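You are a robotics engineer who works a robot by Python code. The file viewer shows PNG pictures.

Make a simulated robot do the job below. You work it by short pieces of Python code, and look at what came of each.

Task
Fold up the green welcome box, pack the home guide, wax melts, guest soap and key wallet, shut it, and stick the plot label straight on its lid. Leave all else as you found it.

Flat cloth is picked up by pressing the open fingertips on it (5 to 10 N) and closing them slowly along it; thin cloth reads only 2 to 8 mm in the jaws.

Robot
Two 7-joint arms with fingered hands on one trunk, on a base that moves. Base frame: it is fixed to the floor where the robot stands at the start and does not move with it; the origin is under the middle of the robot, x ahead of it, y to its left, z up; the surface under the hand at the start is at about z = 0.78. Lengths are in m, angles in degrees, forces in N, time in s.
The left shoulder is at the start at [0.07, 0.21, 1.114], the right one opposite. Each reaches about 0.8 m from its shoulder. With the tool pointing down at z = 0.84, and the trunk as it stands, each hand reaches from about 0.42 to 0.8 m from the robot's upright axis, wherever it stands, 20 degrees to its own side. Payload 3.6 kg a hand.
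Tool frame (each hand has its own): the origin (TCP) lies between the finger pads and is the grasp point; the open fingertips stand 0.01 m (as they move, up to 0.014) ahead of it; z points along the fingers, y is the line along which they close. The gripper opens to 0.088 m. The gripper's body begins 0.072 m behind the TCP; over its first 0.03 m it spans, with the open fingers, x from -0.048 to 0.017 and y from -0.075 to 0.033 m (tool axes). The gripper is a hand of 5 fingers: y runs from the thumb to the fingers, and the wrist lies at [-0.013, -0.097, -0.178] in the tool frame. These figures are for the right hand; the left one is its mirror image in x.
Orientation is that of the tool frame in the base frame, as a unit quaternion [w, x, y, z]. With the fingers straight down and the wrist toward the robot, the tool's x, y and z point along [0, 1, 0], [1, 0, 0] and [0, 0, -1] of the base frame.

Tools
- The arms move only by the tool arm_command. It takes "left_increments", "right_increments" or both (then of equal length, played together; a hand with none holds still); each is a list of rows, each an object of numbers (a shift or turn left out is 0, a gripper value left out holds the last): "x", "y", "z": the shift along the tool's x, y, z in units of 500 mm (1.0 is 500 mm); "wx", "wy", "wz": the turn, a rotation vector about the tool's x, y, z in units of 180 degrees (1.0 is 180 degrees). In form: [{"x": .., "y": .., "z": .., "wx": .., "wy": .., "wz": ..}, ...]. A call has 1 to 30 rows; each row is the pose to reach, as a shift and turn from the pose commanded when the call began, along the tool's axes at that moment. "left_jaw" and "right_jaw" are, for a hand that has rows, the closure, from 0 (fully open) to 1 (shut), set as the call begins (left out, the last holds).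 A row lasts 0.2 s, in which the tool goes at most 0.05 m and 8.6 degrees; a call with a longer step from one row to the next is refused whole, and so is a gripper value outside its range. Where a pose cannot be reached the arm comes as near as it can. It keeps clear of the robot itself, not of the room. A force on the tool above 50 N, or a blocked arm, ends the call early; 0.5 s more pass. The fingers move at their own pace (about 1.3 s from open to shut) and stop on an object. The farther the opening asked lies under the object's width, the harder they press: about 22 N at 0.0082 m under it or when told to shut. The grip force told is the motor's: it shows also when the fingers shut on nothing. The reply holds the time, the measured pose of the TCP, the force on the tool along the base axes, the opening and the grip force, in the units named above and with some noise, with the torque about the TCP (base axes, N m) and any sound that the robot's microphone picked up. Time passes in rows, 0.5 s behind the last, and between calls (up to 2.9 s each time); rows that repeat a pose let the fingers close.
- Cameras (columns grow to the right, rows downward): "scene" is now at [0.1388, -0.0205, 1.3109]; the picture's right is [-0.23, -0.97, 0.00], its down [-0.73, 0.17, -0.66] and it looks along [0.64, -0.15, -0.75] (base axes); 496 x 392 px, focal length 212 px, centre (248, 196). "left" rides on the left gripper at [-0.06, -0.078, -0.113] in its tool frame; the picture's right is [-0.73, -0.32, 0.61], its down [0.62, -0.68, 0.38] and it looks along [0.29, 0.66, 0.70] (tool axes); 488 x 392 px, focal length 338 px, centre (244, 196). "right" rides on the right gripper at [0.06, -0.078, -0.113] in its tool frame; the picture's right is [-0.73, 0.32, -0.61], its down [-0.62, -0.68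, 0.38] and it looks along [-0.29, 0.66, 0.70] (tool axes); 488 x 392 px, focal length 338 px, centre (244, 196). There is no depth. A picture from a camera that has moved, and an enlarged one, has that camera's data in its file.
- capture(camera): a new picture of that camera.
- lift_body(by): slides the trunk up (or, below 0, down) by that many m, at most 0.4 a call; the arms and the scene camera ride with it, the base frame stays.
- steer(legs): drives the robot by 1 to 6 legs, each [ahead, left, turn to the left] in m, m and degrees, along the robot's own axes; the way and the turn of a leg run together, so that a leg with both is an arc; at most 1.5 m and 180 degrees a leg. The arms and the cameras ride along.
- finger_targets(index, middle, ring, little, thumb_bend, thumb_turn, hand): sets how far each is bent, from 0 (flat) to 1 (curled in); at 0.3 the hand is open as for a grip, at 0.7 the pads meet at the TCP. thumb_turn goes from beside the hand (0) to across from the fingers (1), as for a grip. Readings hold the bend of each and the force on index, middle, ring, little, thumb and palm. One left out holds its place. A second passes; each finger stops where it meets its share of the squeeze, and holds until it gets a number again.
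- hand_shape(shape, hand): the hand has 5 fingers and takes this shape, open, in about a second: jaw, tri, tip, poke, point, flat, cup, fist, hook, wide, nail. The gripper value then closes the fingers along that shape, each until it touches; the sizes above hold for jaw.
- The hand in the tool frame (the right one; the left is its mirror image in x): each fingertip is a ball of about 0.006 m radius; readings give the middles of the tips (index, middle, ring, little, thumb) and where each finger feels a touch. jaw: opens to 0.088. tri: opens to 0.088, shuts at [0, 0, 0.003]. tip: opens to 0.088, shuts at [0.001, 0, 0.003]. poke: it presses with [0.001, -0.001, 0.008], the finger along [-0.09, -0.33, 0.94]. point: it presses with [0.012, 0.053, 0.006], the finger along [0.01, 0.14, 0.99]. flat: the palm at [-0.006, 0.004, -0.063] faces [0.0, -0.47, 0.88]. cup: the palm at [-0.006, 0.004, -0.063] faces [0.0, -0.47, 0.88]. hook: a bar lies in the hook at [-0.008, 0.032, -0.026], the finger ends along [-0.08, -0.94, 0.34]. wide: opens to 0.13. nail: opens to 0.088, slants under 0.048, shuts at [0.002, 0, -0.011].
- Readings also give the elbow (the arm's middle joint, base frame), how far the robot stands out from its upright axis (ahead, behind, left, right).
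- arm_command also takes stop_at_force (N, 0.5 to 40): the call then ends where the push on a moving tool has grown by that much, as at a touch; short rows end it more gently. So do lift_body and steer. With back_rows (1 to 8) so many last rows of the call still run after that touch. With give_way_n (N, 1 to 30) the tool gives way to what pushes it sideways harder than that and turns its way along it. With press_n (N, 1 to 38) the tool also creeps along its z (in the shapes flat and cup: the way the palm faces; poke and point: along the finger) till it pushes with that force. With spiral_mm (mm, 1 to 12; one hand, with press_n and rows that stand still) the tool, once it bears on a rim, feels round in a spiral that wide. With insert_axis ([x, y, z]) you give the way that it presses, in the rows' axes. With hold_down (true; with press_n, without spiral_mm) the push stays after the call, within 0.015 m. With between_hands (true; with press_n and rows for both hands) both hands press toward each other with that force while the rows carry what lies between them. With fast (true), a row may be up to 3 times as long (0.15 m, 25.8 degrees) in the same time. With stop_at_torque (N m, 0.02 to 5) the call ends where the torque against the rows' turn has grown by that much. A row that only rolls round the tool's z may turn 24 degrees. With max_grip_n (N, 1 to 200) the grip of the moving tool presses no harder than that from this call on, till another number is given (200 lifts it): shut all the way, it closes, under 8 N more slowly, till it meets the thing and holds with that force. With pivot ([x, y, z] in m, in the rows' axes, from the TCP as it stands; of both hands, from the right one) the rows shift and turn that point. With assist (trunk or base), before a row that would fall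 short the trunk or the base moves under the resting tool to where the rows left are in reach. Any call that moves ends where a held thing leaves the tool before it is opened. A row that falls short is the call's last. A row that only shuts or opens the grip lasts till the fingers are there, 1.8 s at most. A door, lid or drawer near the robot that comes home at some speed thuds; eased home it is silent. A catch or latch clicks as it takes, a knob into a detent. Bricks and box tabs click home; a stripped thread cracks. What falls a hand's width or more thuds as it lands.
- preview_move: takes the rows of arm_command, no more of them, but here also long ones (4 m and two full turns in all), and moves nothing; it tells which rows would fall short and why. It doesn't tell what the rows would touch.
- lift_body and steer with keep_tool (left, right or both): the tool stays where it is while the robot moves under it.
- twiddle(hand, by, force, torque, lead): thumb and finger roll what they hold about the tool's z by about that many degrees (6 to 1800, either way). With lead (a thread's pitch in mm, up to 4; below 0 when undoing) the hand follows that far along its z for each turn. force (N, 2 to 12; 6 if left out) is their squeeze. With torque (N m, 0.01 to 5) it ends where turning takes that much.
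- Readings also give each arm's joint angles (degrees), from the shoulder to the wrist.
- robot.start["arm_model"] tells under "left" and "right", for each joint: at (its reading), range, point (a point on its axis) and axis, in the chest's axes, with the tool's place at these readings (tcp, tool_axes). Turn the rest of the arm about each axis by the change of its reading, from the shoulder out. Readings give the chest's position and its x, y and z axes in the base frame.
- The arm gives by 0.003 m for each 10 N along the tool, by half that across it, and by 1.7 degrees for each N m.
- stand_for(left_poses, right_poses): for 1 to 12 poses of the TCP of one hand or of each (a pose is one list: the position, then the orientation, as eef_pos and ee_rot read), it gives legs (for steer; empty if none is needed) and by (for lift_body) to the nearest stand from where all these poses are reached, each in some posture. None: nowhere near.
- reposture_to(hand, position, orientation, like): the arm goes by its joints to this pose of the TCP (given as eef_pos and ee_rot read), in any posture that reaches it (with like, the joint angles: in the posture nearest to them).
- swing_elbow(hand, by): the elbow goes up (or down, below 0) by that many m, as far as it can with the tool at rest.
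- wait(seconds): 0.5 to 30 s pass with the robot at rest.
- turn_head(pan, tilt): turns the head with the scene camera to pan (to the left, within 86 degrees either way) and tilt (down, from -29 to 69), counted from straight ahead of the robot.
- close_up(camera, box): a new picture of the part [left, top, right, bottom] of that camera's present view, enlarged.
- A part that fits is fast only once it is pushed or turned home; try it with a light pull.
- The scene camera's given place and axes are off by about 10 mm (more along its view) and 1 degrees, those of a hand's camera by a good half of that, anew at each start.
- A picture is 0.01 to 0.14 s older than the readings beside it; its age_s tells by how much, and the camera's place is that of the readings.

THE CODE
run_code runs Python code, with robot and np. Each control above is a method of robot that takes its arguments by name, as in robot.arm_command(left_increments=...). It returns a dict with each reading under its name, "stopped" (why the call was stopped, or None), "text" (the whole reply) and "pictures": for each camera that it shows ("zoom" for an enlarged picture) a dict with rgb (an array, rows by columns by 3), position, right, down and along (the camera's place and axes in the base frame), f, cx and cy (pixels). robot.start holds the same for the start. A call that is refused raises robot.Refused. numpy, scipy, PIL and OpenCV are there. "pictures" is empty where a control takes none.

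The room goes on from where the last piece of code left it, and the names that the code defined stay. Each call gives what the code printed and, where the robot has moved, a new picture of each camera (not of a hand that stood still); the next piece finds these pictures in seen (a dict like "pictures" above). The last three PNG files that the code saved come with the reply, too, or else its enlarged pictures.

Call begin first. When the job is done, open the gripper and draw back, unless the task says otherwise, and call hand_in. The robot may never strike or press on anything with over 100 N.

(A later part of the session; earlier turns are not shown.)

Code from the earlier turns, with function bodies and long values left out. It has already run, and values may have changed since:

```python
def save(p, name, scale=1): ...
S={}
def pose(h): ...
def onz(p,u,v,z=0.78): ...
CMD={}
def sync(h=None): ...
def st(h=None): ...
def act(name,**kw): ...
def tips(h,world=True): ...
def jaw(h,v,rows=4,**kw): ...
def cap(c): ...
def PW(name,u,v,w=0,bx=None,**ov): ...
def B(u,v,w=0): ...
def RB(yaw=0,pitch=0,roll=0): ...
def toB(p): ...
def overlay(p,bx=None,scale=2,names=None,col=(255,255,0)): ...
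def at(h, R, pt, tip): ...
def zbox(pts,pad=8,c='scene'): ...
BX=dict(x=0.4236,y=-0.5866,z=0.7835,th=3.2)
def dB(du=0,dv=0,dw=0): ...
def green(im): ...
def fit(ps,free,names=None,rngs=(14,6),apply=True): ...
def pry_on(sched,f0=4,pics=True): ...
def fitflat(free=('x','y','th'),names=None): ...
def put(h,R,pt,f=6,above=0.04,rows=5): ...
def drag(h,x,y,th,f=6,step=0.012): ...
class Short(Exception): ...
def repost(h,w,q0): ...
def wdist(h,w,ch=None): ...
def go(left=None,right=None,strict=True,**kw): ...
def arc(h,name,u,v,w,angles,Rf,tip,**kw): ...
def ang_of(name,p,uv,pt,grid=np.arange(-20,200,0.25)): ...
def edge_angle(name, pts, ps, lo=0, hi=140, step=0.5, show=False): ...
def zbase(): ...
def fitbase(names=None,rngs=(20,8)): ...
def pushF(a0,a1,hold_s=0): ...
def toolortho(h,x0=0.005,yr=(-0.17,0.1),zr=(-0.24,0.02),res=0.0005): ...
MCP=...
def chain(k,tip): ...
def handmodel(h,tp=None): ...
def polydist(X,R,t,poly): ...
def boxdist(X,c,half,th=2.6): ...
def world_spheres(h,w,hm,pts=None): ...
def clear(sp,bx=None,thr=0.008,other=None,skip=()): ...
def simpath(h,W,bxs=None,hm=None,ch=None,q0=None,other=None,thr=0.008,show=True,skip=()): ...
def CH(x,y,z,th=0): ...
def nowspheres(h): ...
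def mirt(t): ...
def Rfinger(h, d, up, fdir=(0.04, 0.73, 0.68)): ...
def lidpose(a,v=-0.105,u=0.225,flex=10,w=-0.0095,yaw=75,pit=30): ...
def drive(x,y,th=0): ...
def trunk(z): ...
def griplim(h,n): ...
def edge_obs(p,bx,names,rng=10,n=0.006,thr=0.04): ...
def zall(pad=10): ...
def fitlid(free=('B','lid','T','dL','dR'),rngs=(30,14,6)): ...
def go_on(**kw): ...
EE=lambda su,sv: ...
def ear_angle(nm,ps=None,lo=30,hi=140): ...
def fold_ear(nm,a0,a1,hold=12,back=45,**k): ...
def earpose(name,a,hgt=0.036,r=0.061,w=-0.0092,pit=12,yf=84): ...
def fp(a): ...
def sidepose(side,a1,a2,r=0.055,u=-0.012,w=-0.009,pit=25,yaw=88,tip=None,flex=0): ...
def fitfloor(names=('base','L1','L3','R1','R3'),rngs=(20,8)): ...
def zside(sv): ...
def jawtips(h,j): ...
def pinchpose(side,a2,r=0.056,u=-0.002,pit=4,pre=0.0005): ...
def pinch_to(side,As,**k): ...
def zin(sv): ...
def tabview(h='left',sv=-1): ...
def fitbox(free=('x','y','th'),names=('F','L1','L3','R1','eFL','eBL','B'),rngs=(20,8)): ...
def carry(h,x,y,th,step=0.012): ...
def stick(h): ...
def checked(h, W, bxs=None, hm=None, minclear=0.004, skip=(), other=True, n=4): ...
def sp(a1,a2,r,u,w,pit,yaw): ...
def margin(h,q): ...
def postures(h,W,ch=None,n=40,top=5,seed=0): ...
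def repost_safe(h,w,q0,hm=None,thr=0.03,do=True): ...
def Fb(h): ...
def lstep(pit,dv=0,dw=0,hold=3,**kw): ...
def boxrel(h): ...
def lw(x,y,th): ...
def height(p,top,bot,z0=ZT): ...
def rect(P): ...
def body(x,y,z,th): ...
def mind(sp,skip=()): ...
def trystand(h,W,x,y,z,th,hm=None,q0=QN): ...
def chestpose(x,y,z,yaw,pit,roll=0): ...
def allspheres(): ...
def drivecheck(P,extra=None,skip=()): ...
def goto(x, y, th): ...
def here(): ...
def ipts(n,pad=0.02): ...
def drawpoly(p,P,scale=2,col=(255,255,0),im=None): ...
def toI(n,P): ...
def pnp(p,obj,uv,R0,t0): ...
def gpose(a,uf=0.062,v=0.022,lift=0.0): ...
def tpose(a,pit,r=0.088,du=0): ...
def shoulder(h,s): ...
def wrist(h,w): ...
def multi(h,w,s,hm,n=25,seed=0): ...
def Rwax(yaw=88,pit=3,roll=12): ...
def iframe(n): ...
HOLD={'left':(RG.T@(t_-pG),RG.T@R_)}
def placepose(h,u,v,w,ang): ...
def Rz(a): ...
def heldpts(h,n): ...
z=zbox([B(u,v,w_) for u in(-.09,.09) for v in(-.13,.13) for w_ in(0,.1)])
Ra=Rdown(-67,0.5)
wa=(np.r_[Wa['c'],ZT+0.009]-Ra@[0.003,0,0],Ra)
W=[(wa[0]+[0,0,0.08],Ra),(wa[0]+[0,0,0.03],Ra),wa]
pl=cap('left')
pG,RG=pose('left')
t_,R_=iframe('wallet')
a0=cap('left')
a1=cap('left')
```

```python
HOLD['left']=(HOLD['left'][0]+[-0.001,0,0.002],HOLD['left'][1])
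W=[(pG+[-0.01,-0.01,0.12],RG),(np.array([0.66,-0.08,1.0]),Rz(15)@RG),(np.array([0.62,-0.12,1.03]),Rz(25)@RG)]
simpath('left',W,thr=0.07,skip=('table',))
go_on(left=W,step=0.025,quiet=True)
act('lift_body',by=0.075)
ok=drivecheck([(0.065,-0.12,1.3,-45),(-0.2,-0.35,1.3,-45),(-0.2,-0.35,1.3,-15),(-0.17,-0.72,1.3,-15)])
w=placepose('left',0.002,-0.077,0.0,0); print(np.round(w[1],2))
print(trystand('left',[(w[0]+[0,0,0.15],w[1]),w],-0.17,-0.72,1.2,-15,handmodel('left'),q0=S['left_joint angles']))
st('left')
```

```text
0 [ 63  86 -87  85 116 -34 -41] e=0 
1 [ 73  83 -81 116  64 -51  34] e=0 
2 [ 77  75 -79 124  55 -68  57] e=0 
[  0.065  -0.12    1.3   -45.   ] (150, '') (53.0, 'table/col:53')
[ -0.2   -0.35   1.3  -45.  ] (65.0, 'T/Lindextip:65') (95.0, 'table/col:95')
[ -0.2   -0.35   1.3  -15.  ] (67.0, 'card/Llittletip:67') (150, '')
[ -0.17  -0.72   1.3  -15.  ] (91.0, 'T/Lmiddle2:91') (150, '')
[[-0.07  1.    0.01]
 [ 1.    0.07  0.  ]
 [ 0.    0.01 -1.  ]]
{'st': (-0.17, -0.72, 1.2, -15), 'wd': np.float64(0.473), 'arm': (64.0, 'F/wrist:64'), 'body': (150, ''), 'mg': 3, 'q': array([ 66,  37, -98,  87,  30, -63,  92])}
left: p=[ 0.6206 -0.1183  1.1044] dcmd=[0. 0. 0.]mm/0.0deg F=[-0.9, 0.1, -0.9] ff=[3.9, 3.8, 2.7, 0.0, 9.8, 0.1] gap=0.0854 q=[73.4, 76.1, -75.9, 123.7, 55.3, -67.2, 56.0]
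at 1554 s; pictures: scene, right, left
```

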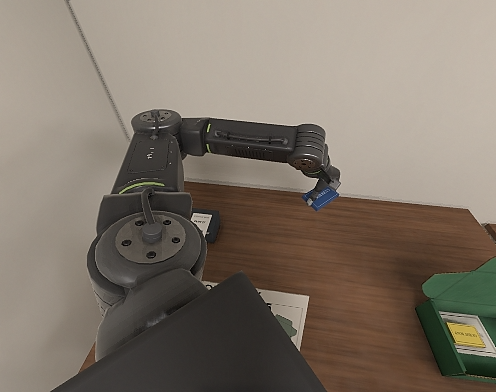

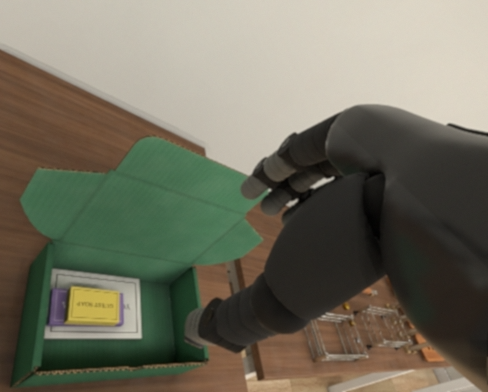

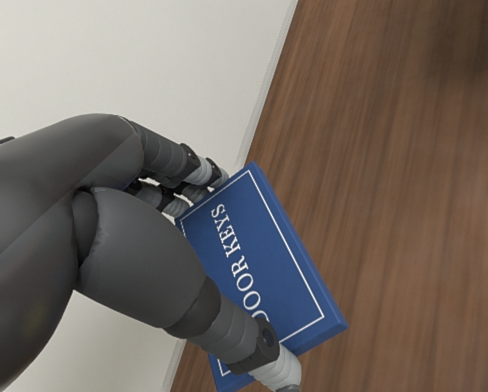

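```python
ok=drivecheck([(0.065,-0.12,1.3,-45),(-0.21,-0.45,1.3,-45),(-0.21,-0.45,1.3,-15),(-0.19,-0.79,1.3,-15),(-0.19,-0.79,1.21,-15)]); assert ok>45
goto(0.065,-0.12,-45); goto(-0.21,-0.45,-15); goto(-0.19,-0.79,-15)
act('turn_head',pan=25,tilt=50)
act('lift_body',by=-0.09)
fitbox(names=('F','R1','R3','B','lid','dR','T'))
w=placepose('left',0.002,-0.076,0.0,0)
W=[(w[0]+dB(-0.03,0,0.2),w[1]),(w[0]+dB(0,0,0.09),w[1]),(w[0]+dB(0,0,0.02),w[1]),w]
simpath('left',W,thr=0.02,skip=('table',),other=nowspheres('right'))
go_on(left=W[:3],step=0.02,hold=1)
z=zbox([B(u,v,w_) for u in(-.09,.09) for v in(-.13,.13) for w_ in(0,.1)]); save(z,'b.png',2)
pl=cap('left'); save(drawpoly(pl,heldpts('left','wallet')),'a.png',1)
```

```text
[  0.065  -0.12    1.3   -45.   ] (150, '') (53.0, 'table/col:53')
[ -0.21  -0.45   1.3  -45.  ] (28.0, 'T/Lringtip:28') (96.0, 'table/col:96')
[ -0.21  -0.45   1.3  -15.  ] (105.0, 'T/Lringtip:105') (150, '')
[ -0.19  -0.79   1.3  -15.  ] (115.0, 'T/Lmiddle2:115') (150, '')
[ -0.19  -0.79   1.21 -15.  ] (108.0, 'lid/Lmiddle2:108') (150, '')
Traceback (most recent call last):
  File "code186", line 1, in <module>
    ok=drivecheck([(0.065,-0.12,1.3,-45),(-0.21,-0.45,1.3,-45),(-0.21,-0.45,1.3,-15),(-0.19,-0.79,1.3,-15),(-0.19,-0.79,1.21,-15)]); assert ok>45
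                                                                                                                                            ^^^^^
AssertionError
at 1554 s; pictures: none, as the robot has not moved
```

```python
ok=drivecheck([(0.065,-0.12,1.3,-45),(-0.23,-0.33,1.3,-45),(-0.23,-0.33,1.3,-30),(-0.23,-0.55,1.3,-30),(-0.23,-0.55,1.3,-15),(-0.19,-0.79,1.3,-15),(-0.19,-0.79,1.21,-15)]); assert ok>45
goto(0.065,-0.12,-45); goto(-0.23,-0.33,-30); goto(-0.23,-0.55,-15); goto(-0.19,-0.79,-15)
act('turn_head',pan=25,tilt=50)
act('lift_body',by=-0.09)
fitbox(names=('F','R1','R3','B','lid','dR','T'))
w=placepose('left',0.002,-0.076,0.0,0)
W=[(w[0]+dB(-0.03,0,0.2),w[1]),(w[0]+dB(0,0,0.09),w[1]),(w[0]+dB(0,0,0.02),w[1]),w]
simpath('left',W,thr=0.02,skip=('table',),other=nowspheres('right'))
go_on(left=W[:3],step=0.02,hold=1)
z=zbox([B(u,v,w_) for u in(-.09,.09) for v in(-.13,.13) for w_ in(0,.1)]); save(z,'b.png',2)
pl=cap('left'); save(drawpoly(pl,heldpts('left','wallet')),'a.png',1)
```

```text
[  0.065  -0.12    1.3   -45.   ] (150, '') (53.0, 'table/col:53')
[ -0.23  -0.33   1.3  -45.  ] (85.0, 'T/Lindextip:85') (98.0, 'table/col:98')
[ -0.23  -0.33   1.3  -30.  ] (140.0, 'T/Lringtip:140') (150, '')
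[ -0.23  -0.55   1.3  -30.  ] (124.0, 'T/Lring2:124') (150, '')
[ -0.23  -0.55   1.3  -15.  ] (125.0, 'T/Lring2:125') (150, '')
[ -0.19  -0.79   1.3  -15.  ] (115.0, 'T/Lmiddle2:115') (150, '')
[ -0.19  -0.79   1.21 -15.  ] (108.0, 'lid/Lmiddle2:108') (150, '')
at [ 0.0637 -0.1182  1.3042] -45.2
at [-0.2285 -0.3309  1.3056] -30.0
at [-0.2285 -0.5454  1.3055] -15.3
at [-0.1921 -0.7905  1.3053] -15.4
fit 289 pts, med 0.25 {'x': 0.4273, 'y': -0.6103, 'th': 4.2}
0 [ 81  57 -86 110  47 -78  77] e=0 
1 [ 71  51 -91  96  37 -64  80] e=0 
2 [ 64  47 -94  87  31 -57  85] e=0 B/middle2:20
3 [ 62  45 -94  84  29 -55  86] e=0 base/index2:10 base/indextip:4 base/littletip:18 base/middle2:9 base/middletip:2 base/ring2:12 base/ringtip:5 base/thumb2:11 base/thumbtip:2 B/middle2:19
left: p=[ 0.4362 -0.6873  0.8124] dcmd=[-0.1635  0.0216 -1.8042]mm/0.5deg F=[-0.8, -0.5, 0.2] ff=[3.7, 3.9, 2.8, 0.0, 9.6, 0.0] gap=0.0854 q=[64.4, 47.3, -93.9, 88.7, 30.9, -57.7, 85.2]
at 1571 s; pictures: scene, right, left, b.png, a.png
```

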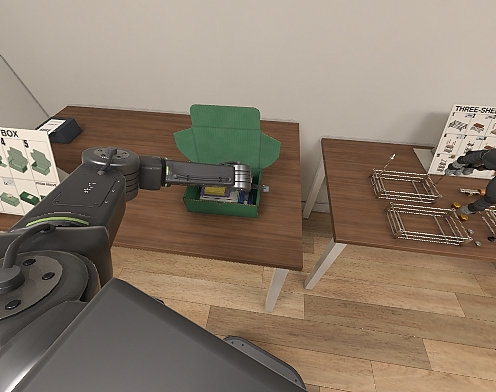

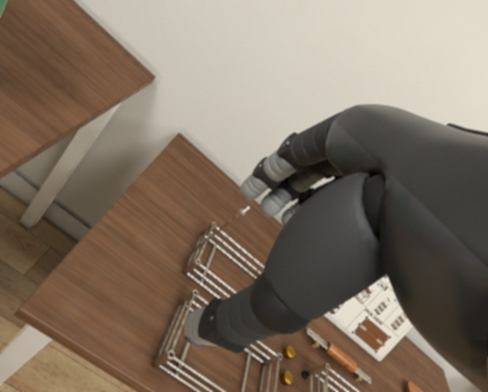

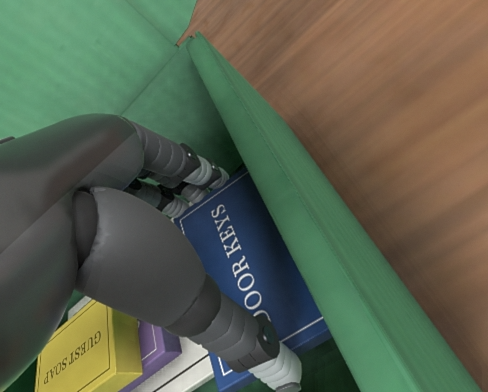

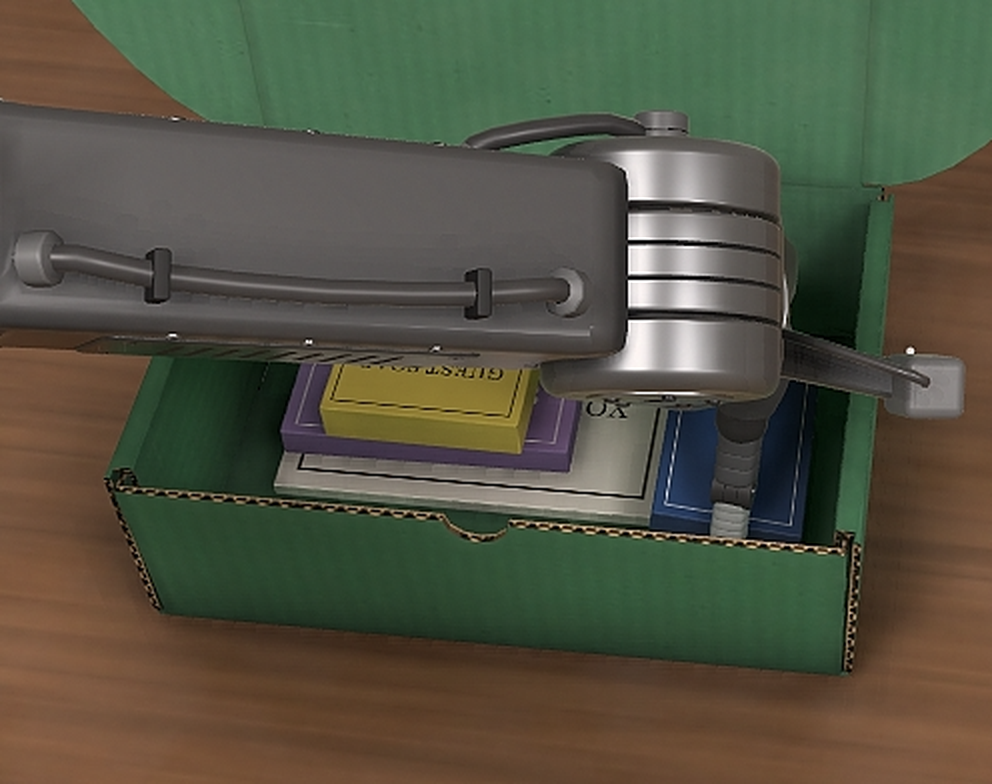

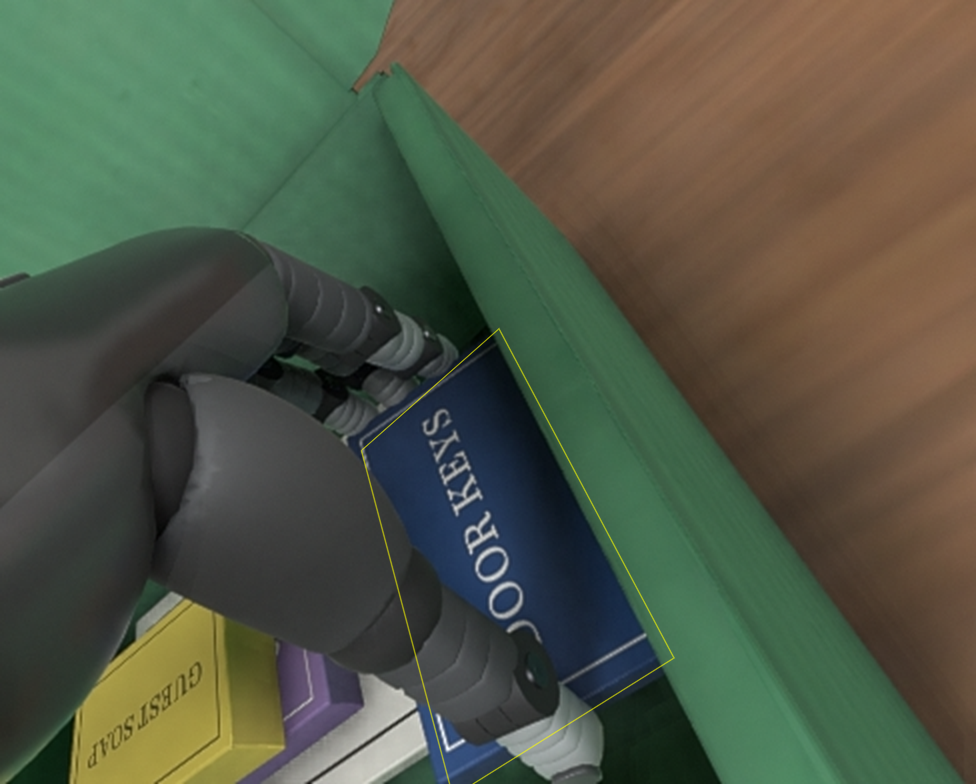

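```python
gb=toB(onz(z,646/2,497/2,BX['z']+0.0045)); gl=toB(onz(z,275/2,488/2,BX['z']+0.0045)); gb2=toB(onz(z,297/2,470/2,BX['z']+0.0045))
hw=toB(heldpts('left','wallet').mean(0))[2]
wl_=toB(onz(z,651/2,514/2,BX['z']+hw)); wr_=toB(onz(z,803/2,524/2,BX['z']+hw))
print('guide left edge',gl,'right edge ~',gl[1]-0.148,gb[1]-(gl[1]-gb2[1]),'wallet',wl_,wr_)
dv=min(0,(gl[1]-0.148)-0.0015-wl_[1]); print(dv)
go_on(left=(w[0]+dB(0.004,dv,0.007),w[1]),step=0.005,hold=1,quiet=True)
r=go(left=(w[0]+dB(0.004,dv,-0.004),w[1]),step=0.001,stop_at_force=2.5)
print(toB(pose('left')[0])-toB(w[0]))
z=zbox([B(u,v,w_) for u in(-.09,.09) for v in(-.13,.13) for w_ in(0,.1)]); save(z,'b.png',2)
```

```text
guide left edge [-0.0231  0.098   0.0045] right edge ~ -0.049963668719410714 -0.04854793258047655 wallet [-0.0399 -0.0492  0.0302] [-0.0385 -0.104   0.0302]
-0.0022904117346659314
  > stopped in row 5 (left hand): the force on the tool changed by as much as was asked; the commanded pose now lies on the row's line, as far along as the tool got
left: p=[ 0.4396 -0.6903  0.7983] dcmd=[0. 0. 0.]mm/0.0deg F=[-0.6, 0.4, 0.3] ff=[3.9, 3.8, 3.0, 0.1, 9.9, 0.0] gap=0.0854 q=[62.9, 45.3, -93.7, 85.1, 30.2, -55.7, 85.1]
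[ 0.003  -0.0032  0.0041]
at 1574 s; pictures: scene, left, b.png
```

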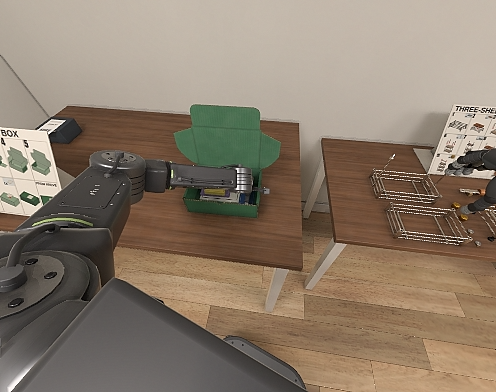

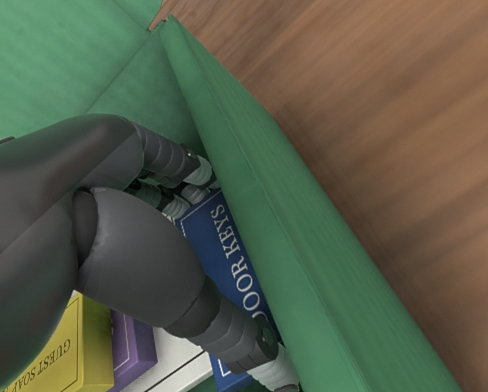

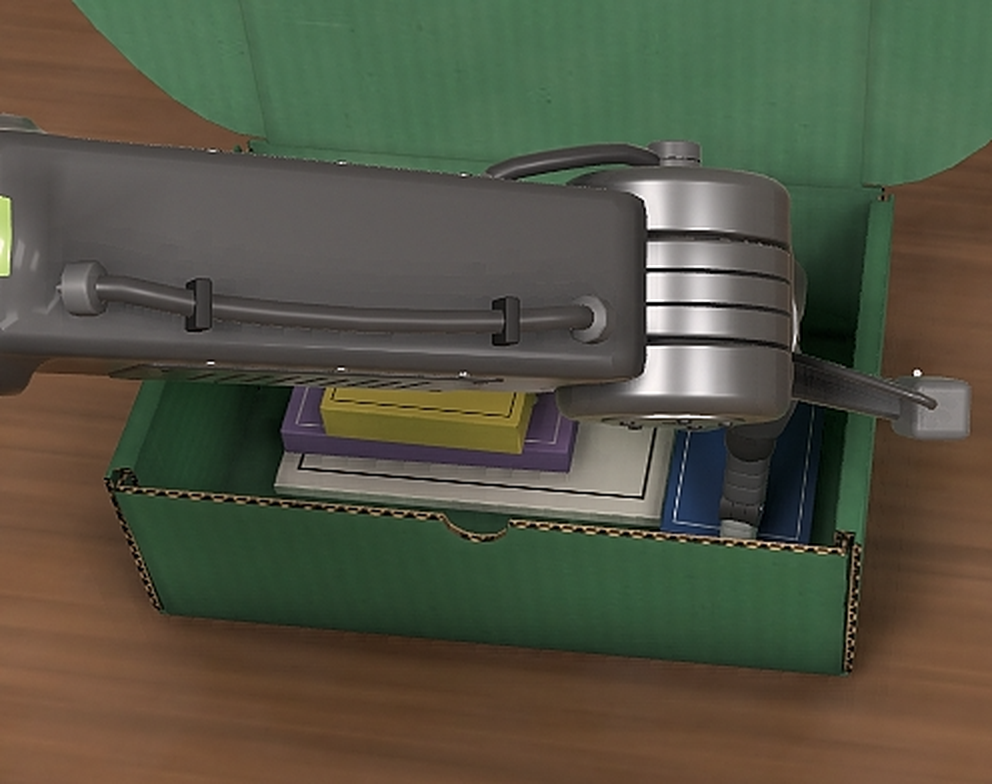

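```python
r=go(left=(w[0]+dB(0.004,dv+0.0005,-0.003),w[1]),step=0.001,stop_at_force=3.2)
print(toB(pose('left')[0])-toB(w[0]))
p,R=CMD['left']
go_on(left=(p+[0,0,0.0005],R),step=0.001,hold=1,quiet=True)
jaw('left',0.21,rows=6,max_grip_n=200); st('left')
go_on(left=[(p+dB(0,0,0.03),R),(p+dB(-0.003,0,0.09),R),(p+dB(-0.09,0.1,0.2),RB(-15,12))],step=0.012,quiet=True)
go(left=(B(-0.12,0.22,0.25),RB(-30,15)),step=0.025)
z=zbox([B(u,v,w_) for u in(-.09,.09) for v in(-.13,.13) for w_ in(0,.1)]); save(z,'b.png',2)
```

```text
> stopped in row 7 (left hand): the force on the tool changed by as much as was asked; the commanded pose now lies on the row's line, as far along as the tool got
left: p=[ 0.4404 -0.6886  0.7961] dcmd=[0. 0. 0.]mm/0.0deg F=[-0.4, 0.8, 1.4] ff=[3.9, 3.8, 2.5, 0.1, 9.7, 0.1] gap=0.0854 q=[62.5, 45.4, -93.5, 84.8, 29.8, -55.0, 85.1]
[ 0.0039 -0.0016  0.0019]
left: p=[ 0.4418 -0.6876  0.7971] dcmd=[1.4 1.  0.5]mm/0.7deg F=[-0.5, -0.1, 0.0] ff=[0.0, 0.0, 0.0, 0.0, 0.0, 0.1] gap=0.1026 q=[62.4, 45.2, -93.6, 84.7, 29.1, -55.5, 85.3]
left: p=[ 0.291  -0.3999  1.0328] dcmd=[-0.4237 -0.1851 -0.7   ]mm/0.6deg F=[0.9, 0.2, 0.1] ff=[0.2, 0.1, 0.1, 0.0, 0.0, 0.0] gap=0.1026 q=[76.5, 119.9, -89.7, 115.5, 116.9, -27.6, -32.8]
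at 1587 s; pictures: scene, left, b.png
```

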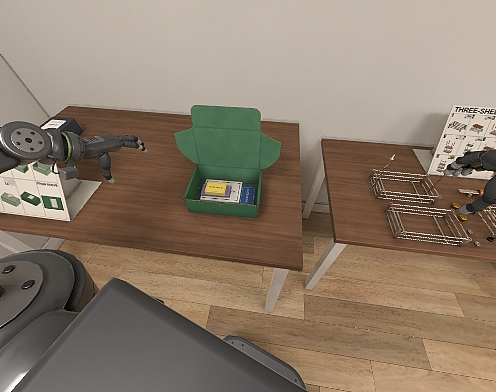

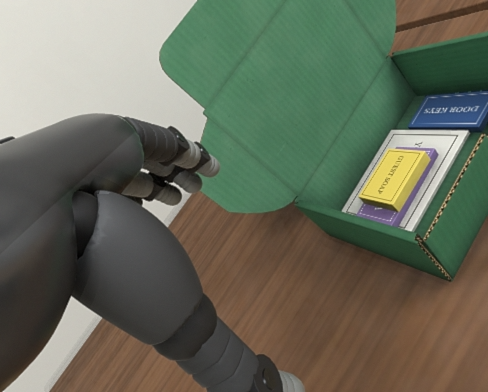

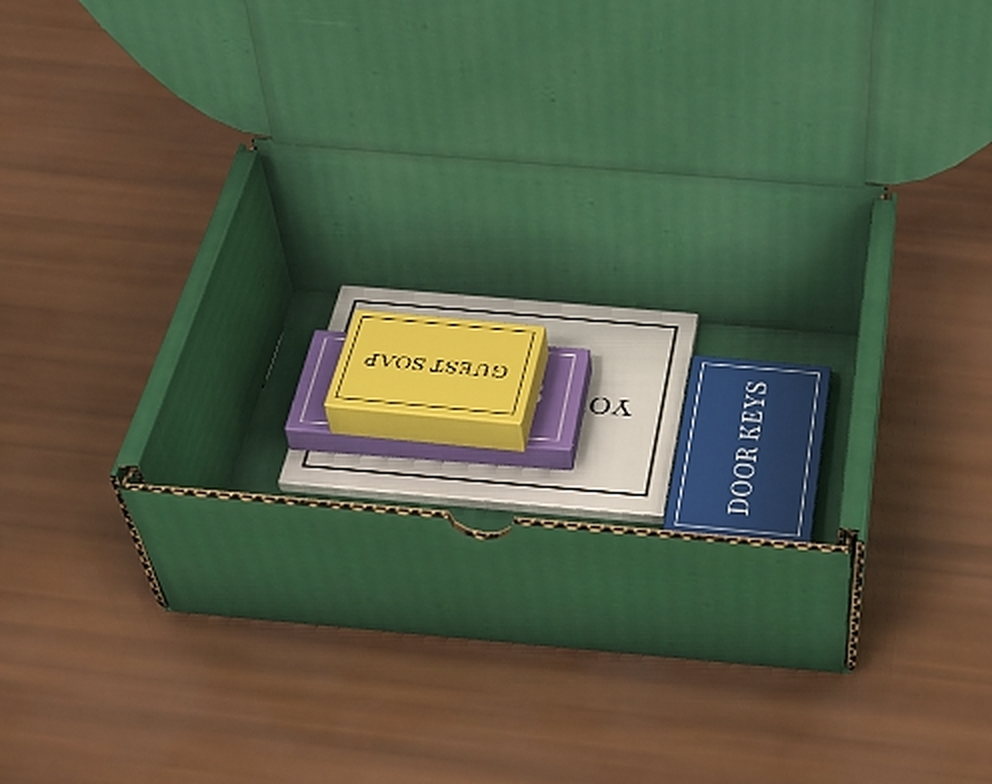

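```python
act('lift_body',by=0.06)
go(left=chestpose(0.46,0.2,-0.12,-25,25),right=chestpose(0.47,-0.2,-0.1,20,20),step=0.03,quiet=True)
ok=drivecheck([(-0.16,-0.66,1.275,-15),(-0.16,-0.66,1.275,4),(-0.16,-0.66,1.17,4)]); assert ok>45
goto(-0.16,-0.66,4)
act('lift_body',by=-0.1); act('turn_head',pan=0,tilt=35)
tSL,hmSL=stick('left')
griplim('right',200)
def claw(h,b=0.5):
    for i in range(3):
        act('finger_targets',index=b,middle=b,ring=b,little=b,thumb_bend=0.0,thumb_turn=0.0,hand=h); act('wait',seconds=1.0)
        if S[h+'_bend'][5]<0.05 and abs(S[h+'_bend'][0]-b)<0.03: break
    print(S[h+'_bend'],tips(h,False)); return tips(h,False),handmodel(h)
tC,hmC=claw('right')
fitbox(free=('x','y','th','F','B'),names=('F','R1','R3','L1','L3','B','lid','dR','dL','T'))
p=fitlid(); save(overlay(p),'a.png',1); print(BX)
```

```text
[ -0.16   -0.66    1.275 -15.   ] (150, '') (150, '')
[-0.16  -0.66   1.275  4.   ] (150, '') (124.0, 'legR/base:124')
[-0.16 -0.66  1.17  4.  ] (150, '') (124.0, 'legR/base:124')
at [-0.159  -0.6593  1.2744] 3.8
[[-0.0087  0.0796 -0.0187]
 [-0.0063 -0.0004 -0.0343]]
[0.5, 0.5, 0.49, 0.49, 0.0, 0.02] [[ 0.0049  0.0283  0.0044]
 [-0.0098  0.0281  0.0026]
 [-0.0241  0.0293  0.0012]
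 [-0.0354  0.0299 -0.0096]
 [ 0.0897 -0.0389 -0.0748]]
fit 312 pts, med 0.84 {'x': 0.4269, 'y': -0.609, 'th': 4.2, 'F': 86.0, 'B': 86.5}
fit 173 pts, med 0.28 {'B': 85.2, 'lid': 1.0, 'T': 2.8, 'dL': 0.4, 'dR': 12.9}
{'x': 0.42694420632855823, 'y': -0.609012053221057, 'z': 0.7835, 'th': 4.239912953456488, 'F': 86.0229546589578, 'B': 85.16668344272296, 'lid': 1.0349626566435794, 'dR': 12.93985325845376, 'T': 2.7521404819547315, 'dL': 0.3727006494512046, 'eBR': 90, 'eFR': 90, 'R1': 90, 'R2': 90, 'R3': 90, 'eBL': 90, 'eFL': 90, 'L1': 90, 'L2': 90, 'L3': 90}
at 1611 s; pictures: scene, right, left, a.png
```

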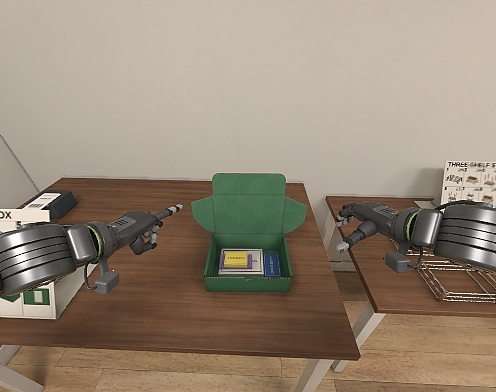

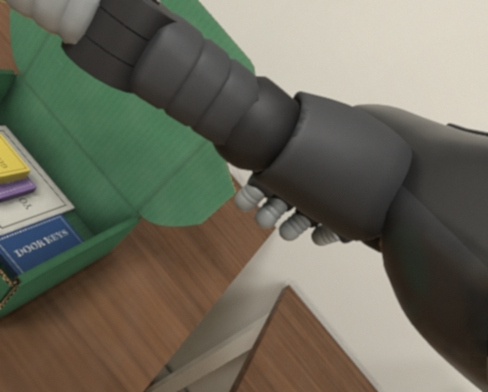

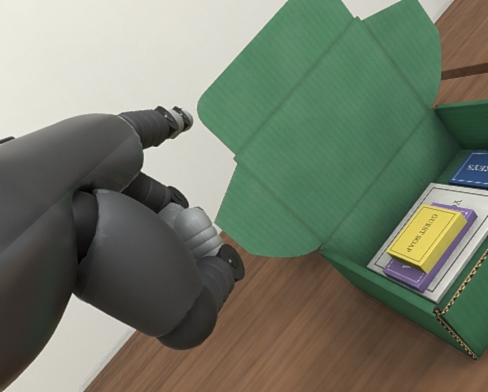

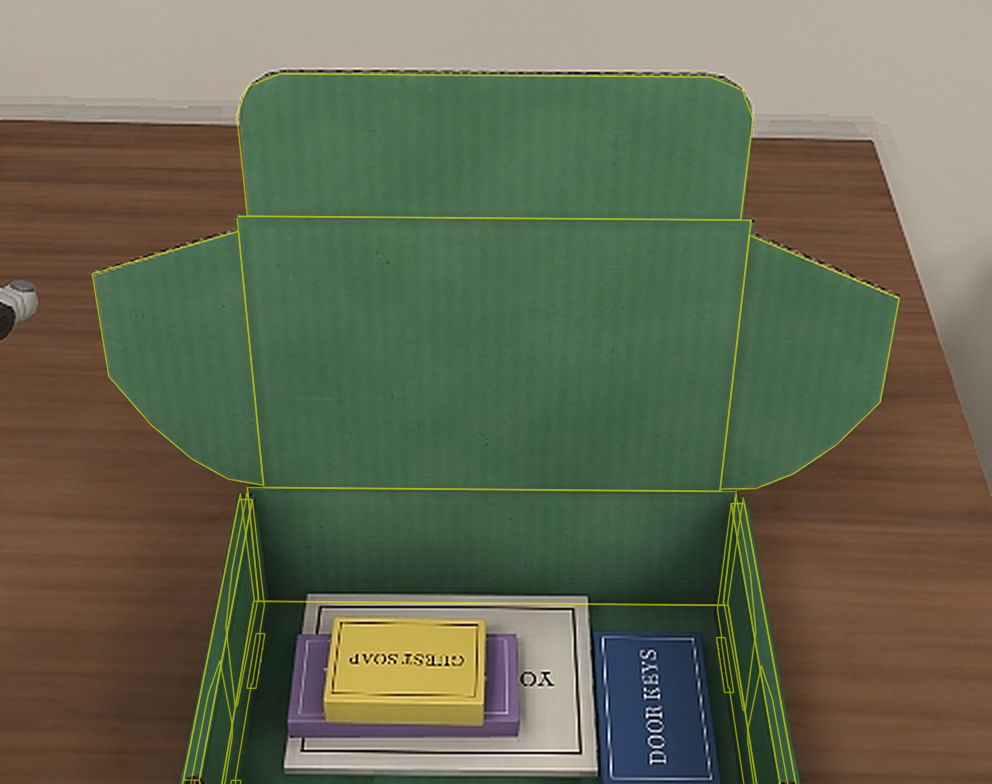

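```python
BX.update(B=86.0,lid=0.3,T=1.0)
bxs_=dict(BX,B=87.0,lid=0)
def suppose(back=0.0,v=0.0,yaw=-28,up=14,fu=0.299):
    R=RB(yaw,43+up)   # stick finger lies 47 deg ahead of tool z
    f=PW('lid',fu,v,0.0062+back,bx=bxs_); return at('left',R,f,tSL)
def tuckpose(a,r=0.060,w=-0.0092,v=0.0,pit=None,bx=None):
    bx=dict(bxs_ if bx is None else bx,T=a); pit=35-max(a,0)*0.15 if pit is None else pit
    return at('right',RB(0,pit),PW('T',0.319+r,v,w,bx=bx),(tC[0]+tC[1])/2),bx
ws_=suppose(); print(toB(ws_[0]),ws_[1]@(tSL-mirt(MCP[0]))/np.linalg.norm(tSL-mirt(MCP[0])))
res=simpath('left',[suppose(0.05),ws_],bxs=[dict(bxs_,T=105)]*2,thr=0.025); print(wdist('left',ws_))
oth=world_spheres('left',ws_,hmSL,res[-1][2])
As=[-25,0,20,40,60,80,95,105]
simpath('right',[tuckpose(a)[0] for a in As],bxs=[tuckpose(max(a,0))[1] for a in As],other=oth,thr=0.025); print([round(wdist('right',tuckpose(a)[0]),3) for a in As])
```

```text
[0.0662 0.0207 0.1408] [ 0.8703 -0.423   0.2524]
0 [ 35  32 -59  98 -52 -25  97] e=0 T/index2:-5 T/indextip:-1
1 [ 38  26 -55  85 -58 -17 102] e=0 lid/index2:6 lid/indextip:0 lid/little1:24 lid/middle1:20 lid/ring1:19 T/index1:7 T/indextip:12 T/little0:23 T/middle0:13 T/palm:16 T/ring0:16
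0.48037065086010844
0 [  99   12 -109   81   25  -63   98] e=0 T/index0:9 T/little1:-0 T/littletip:18 T/middle0:18 T/middletip:24 T/ring0:14 T/ringtip:25
1 [ 101   14 -108   88   25  -67   99] e=0 T/index2:-4 T/indextip:1 T/little2:-2 T/littletip:-6 T/middle2:1 T/middletip:-0 T/ring2:-1 T/ringtip:0
2 [ 103   15 -107   93   30  -70   98] e=0 T/index2:1 T/indextip:1 T/little2:0 T/littletip:-1 T/middle2:4 T/middletip:0 T/ring2:3 T/ringtip:1
3 [ 103   16 -106   97   33  -72   98] e=0 T/index2:3 T/indextip:1 T/little2:6 T/littletip:4 T/middle2:6 T/middletip:1 T/ring2:6 T/ringtip:2
4 [ 103   17 -106   99   35  -74   98] e=0 T/index2:5 T/indextip:0 T/little2:11 T/littletip:9 T/middle2:8 T/middletip:1 T/ring2:9 T/ringtip:3
5 [ 102   17 -106  101   37  -74   98] e=0 T/index2:6 T/indextip:-0 T/little2:16 T/littletip:12 T/middle2:8 T/middletip:1 T/ring2:10 T/ringtip:3
6 [ 101   17 -107  100   38  -74   98] e=0 T/index2:6 T/indextip:-0 T/little2:19 T/littletip:14 T/middle2:8 T/middletip:1 T/ring2:10 T/ringtip:3 other/indextip:24
7 [ 100   17 -107   99   39  -73   97] e=0 T/index2:6 T/indextip:-0 T/little2:20 T/littletip:14 T/middle2:7 T/middletip:1 T/ring2:10 T/ringtip:3 other/index2:22 other/indextip:17
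[np.float64(0.492), np.float64(0.47), np.float64(0.454), np.float64(0.441), np.float64(0.431), np.float64(0.427), np.float64(0.428), np.float64(0.431)]
at 1611 s; pictures: none, as the robot has not moved
```

```python
act('finger_targets',little=0.15,hand='right'); act('wait',seconds=0.5); tC=tips('right',False); hmC=handmodel('right')
W=checked('left',[(suppose(0.08)[0]+dB(0,0.08,0.03),RB(-28,45)),suppose(0.05),suppose(0.012)],minclear=0.008)
go(left=W,step=0.02,astep=6,hold=1)
w0,_=tuckpose(0,w=-0.022,bx=BX)
W=checked('right',[(w0[0]+dB(-0.12,-0.05,0.05),RB(10,30)),(w0[0]+dB(0,0,0.045),w0[1]),w0],minclear=0.004)
go(right=W,step=0.02,hold=1)
r=go(left=suppose(0.0),step=0.002,hold=2)
print(toB(tips('left')[0]),toB(PW('lid',0.299,0,0.0062)),toB(tips('right')[0]),toB(PW('T',0.379,0,-0.0092)))
p=zall(); save(overlay(p),'a.png',1)
```

```text
left: p=[ 0.4809 -0.5831  0.9262] dcmd=[1.4608 1.2916 1.2888]mm/0.3deg F=[0.0, 0.6, 0.2] ff=[0.0, 0.0, 0.0, 0.0, 0.0, 0.0] gap=0.0658 q=[32.2, 24.9, -47.9, 89.0, -48.7, -14.3, 87.1]
right: p=[ 0.5245 -0.6013  1.0633] dcmd=[ 0.2382 -1.9594 -2.5245]mm/0.3deg F=[-0.5, 0.0, 0.3] ff=[0.0, 0.1, 0.0, 0.0, 0.0, 0.0] gap=0.1187 q=[101.7, 13.1, -109.6, 84.9, 25.9, -64.2, 99.2]
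left: p=[ 0.4913 -0.5828  0.9244] dcmd=[-0.09    0.7056  0.1168]mm/0.2deg F=[0.0, -0.3, 1.0] ff=[0.0, 0.0, 0.0, 0.1, 0.0, 0.1] gap=0.066 q=[33.2, 23.3, -47.0, 86.1, -49.3, -12.5, 87.2]
[0.0873 0.0003 0.2156] [0.0896 0.     0.2176] [0.1229 0.0067 0.2926] [ 0.1091 -0.      0.2967]
at 1625 s; pictures: scene, right, left, a.png
```

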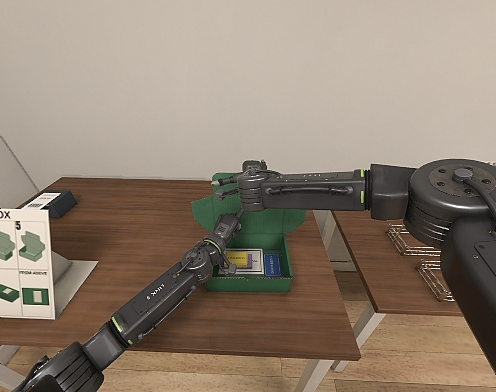

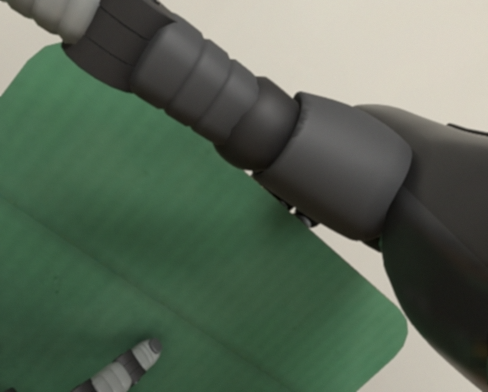

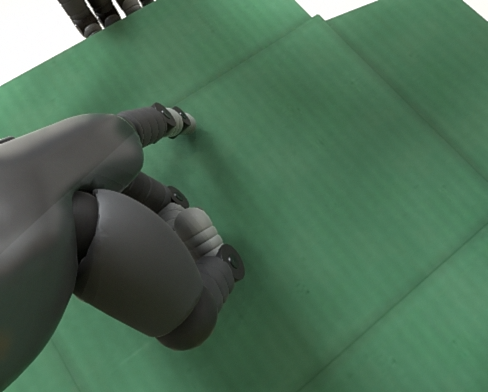

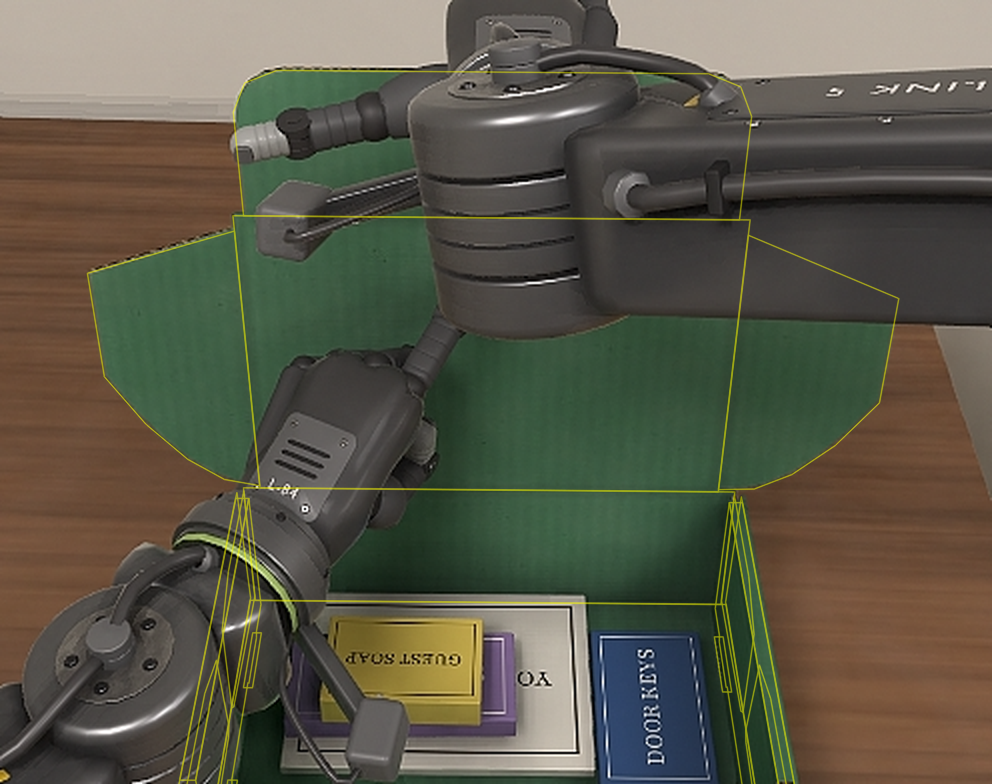

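```python
def tk(As,step=0.004):
    for a in As:
        go_on(right=tuckpose(a)[0],step=step,astep=3,hold=1,quiet=True)
        print(a,'R',np.round(Fb('right'),1),S['right_finger forces'],'L',np.round(Fb('left'),1),S['left_finger forces'][0],'tipL',np.round(toB(tips('left')[0]),4),'tipR',np.round(toB(tips('right')[0]),4))
        if max(np.linalg.norm(Fb('right')),np.linalg.norm(Fb('left')))>10: print('high'); break
tk([0,8,16,25])
p=zall(); save(overlay(p,dict(bxs_,T=25)),'a.png',1)
```

```text
0 R [ 0.5  0.1 -0.3] [0.2, 0.0, 0.0, 0.0, 0.0, 0.1] L [-0.7 -1.5  0.3] 0.6 tipL [ 0.0862 -0.0008  0.2165] tipR [0.104  0.0069 0.2936]
8 R [0.5 0.6 0.2] [0.9, 0.0, 0.0, 0.0, 0.0, 0.0] L [-1.5  0.3 -0.7] 1.7 tipL [ 0.0863 -0.0006  0.2178] tipR [0.0956 0.0069 0.2953]
16 R [1.9 0.2 0.7] [0.6, 0.6, 0.9, 0.0, 0.0, 0.1] L [-3.3 -0.8  0.3] 3.0 tipL [0.0865 0.0001 0.2179] tipR [0.0893 0.0077 0.2972]
25 R [ 2.3  1.2 -0.2] [1.9, 0.5, 0.6, 0.0, 0.0, 0.0] L [-3.9 -1.4 -1.6] 3.3 tipL [0.0831 0.0009 0.2243] tipR [0.0791 0.0033 0.2925]
at 1631 s; pictures: scene, right, left, a.png
```

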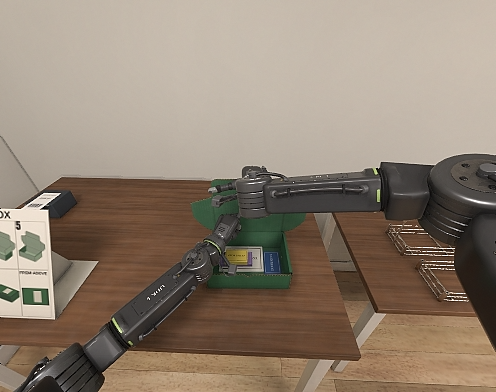

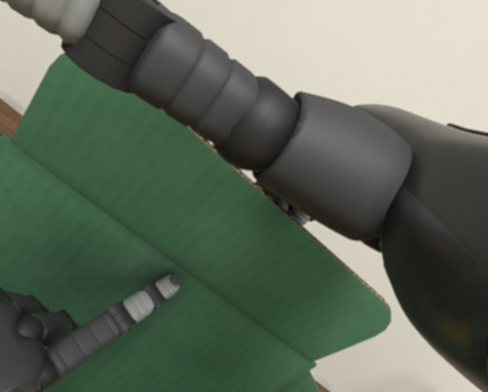

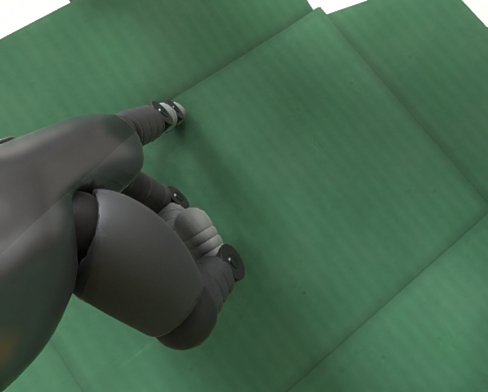

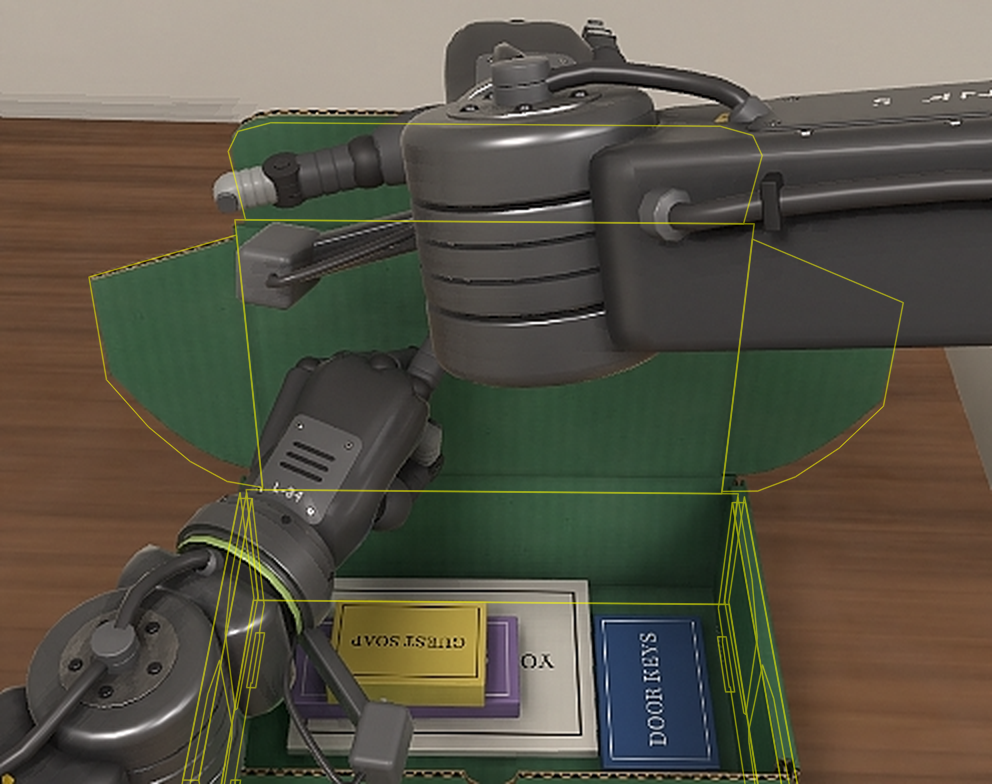

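```python
ps_=[zbox([B(u,v,w_) for u in(-.1,.1) for v in(-.14,.14) for w_ in(0,.08)])]
BX['x']+=0.011
fit(ps_,['x','y','th'],['F','R1','L1'],rngs=(20,8))
p=zall(); pl=cap('left'); pr=cap('right')
BX.update(B=90,lid=4,T=8)
fit([p,pl,pr],['B','lid','T','dL'],['lid','T','dL'],rngs=(25,12,6))
save(overlay(p),'a.png',1); save(overlay(pl,names=['lid','T','dR']),'b.png',1); save(overlay(pr,names=['lid','T','dL']),'c.png',1)
```

```text
fit 145 pts, med 0.24 {'x': 0.4376, 'y': -0.6099, 'th': 4.2}
fit 82 pts, med 0.31 {'B': 85.3, 'lid': 7.4, 'T': 14.6, 'dL': 2.3}
at 1631 s; pictures: a.png, b.png, c.png
```

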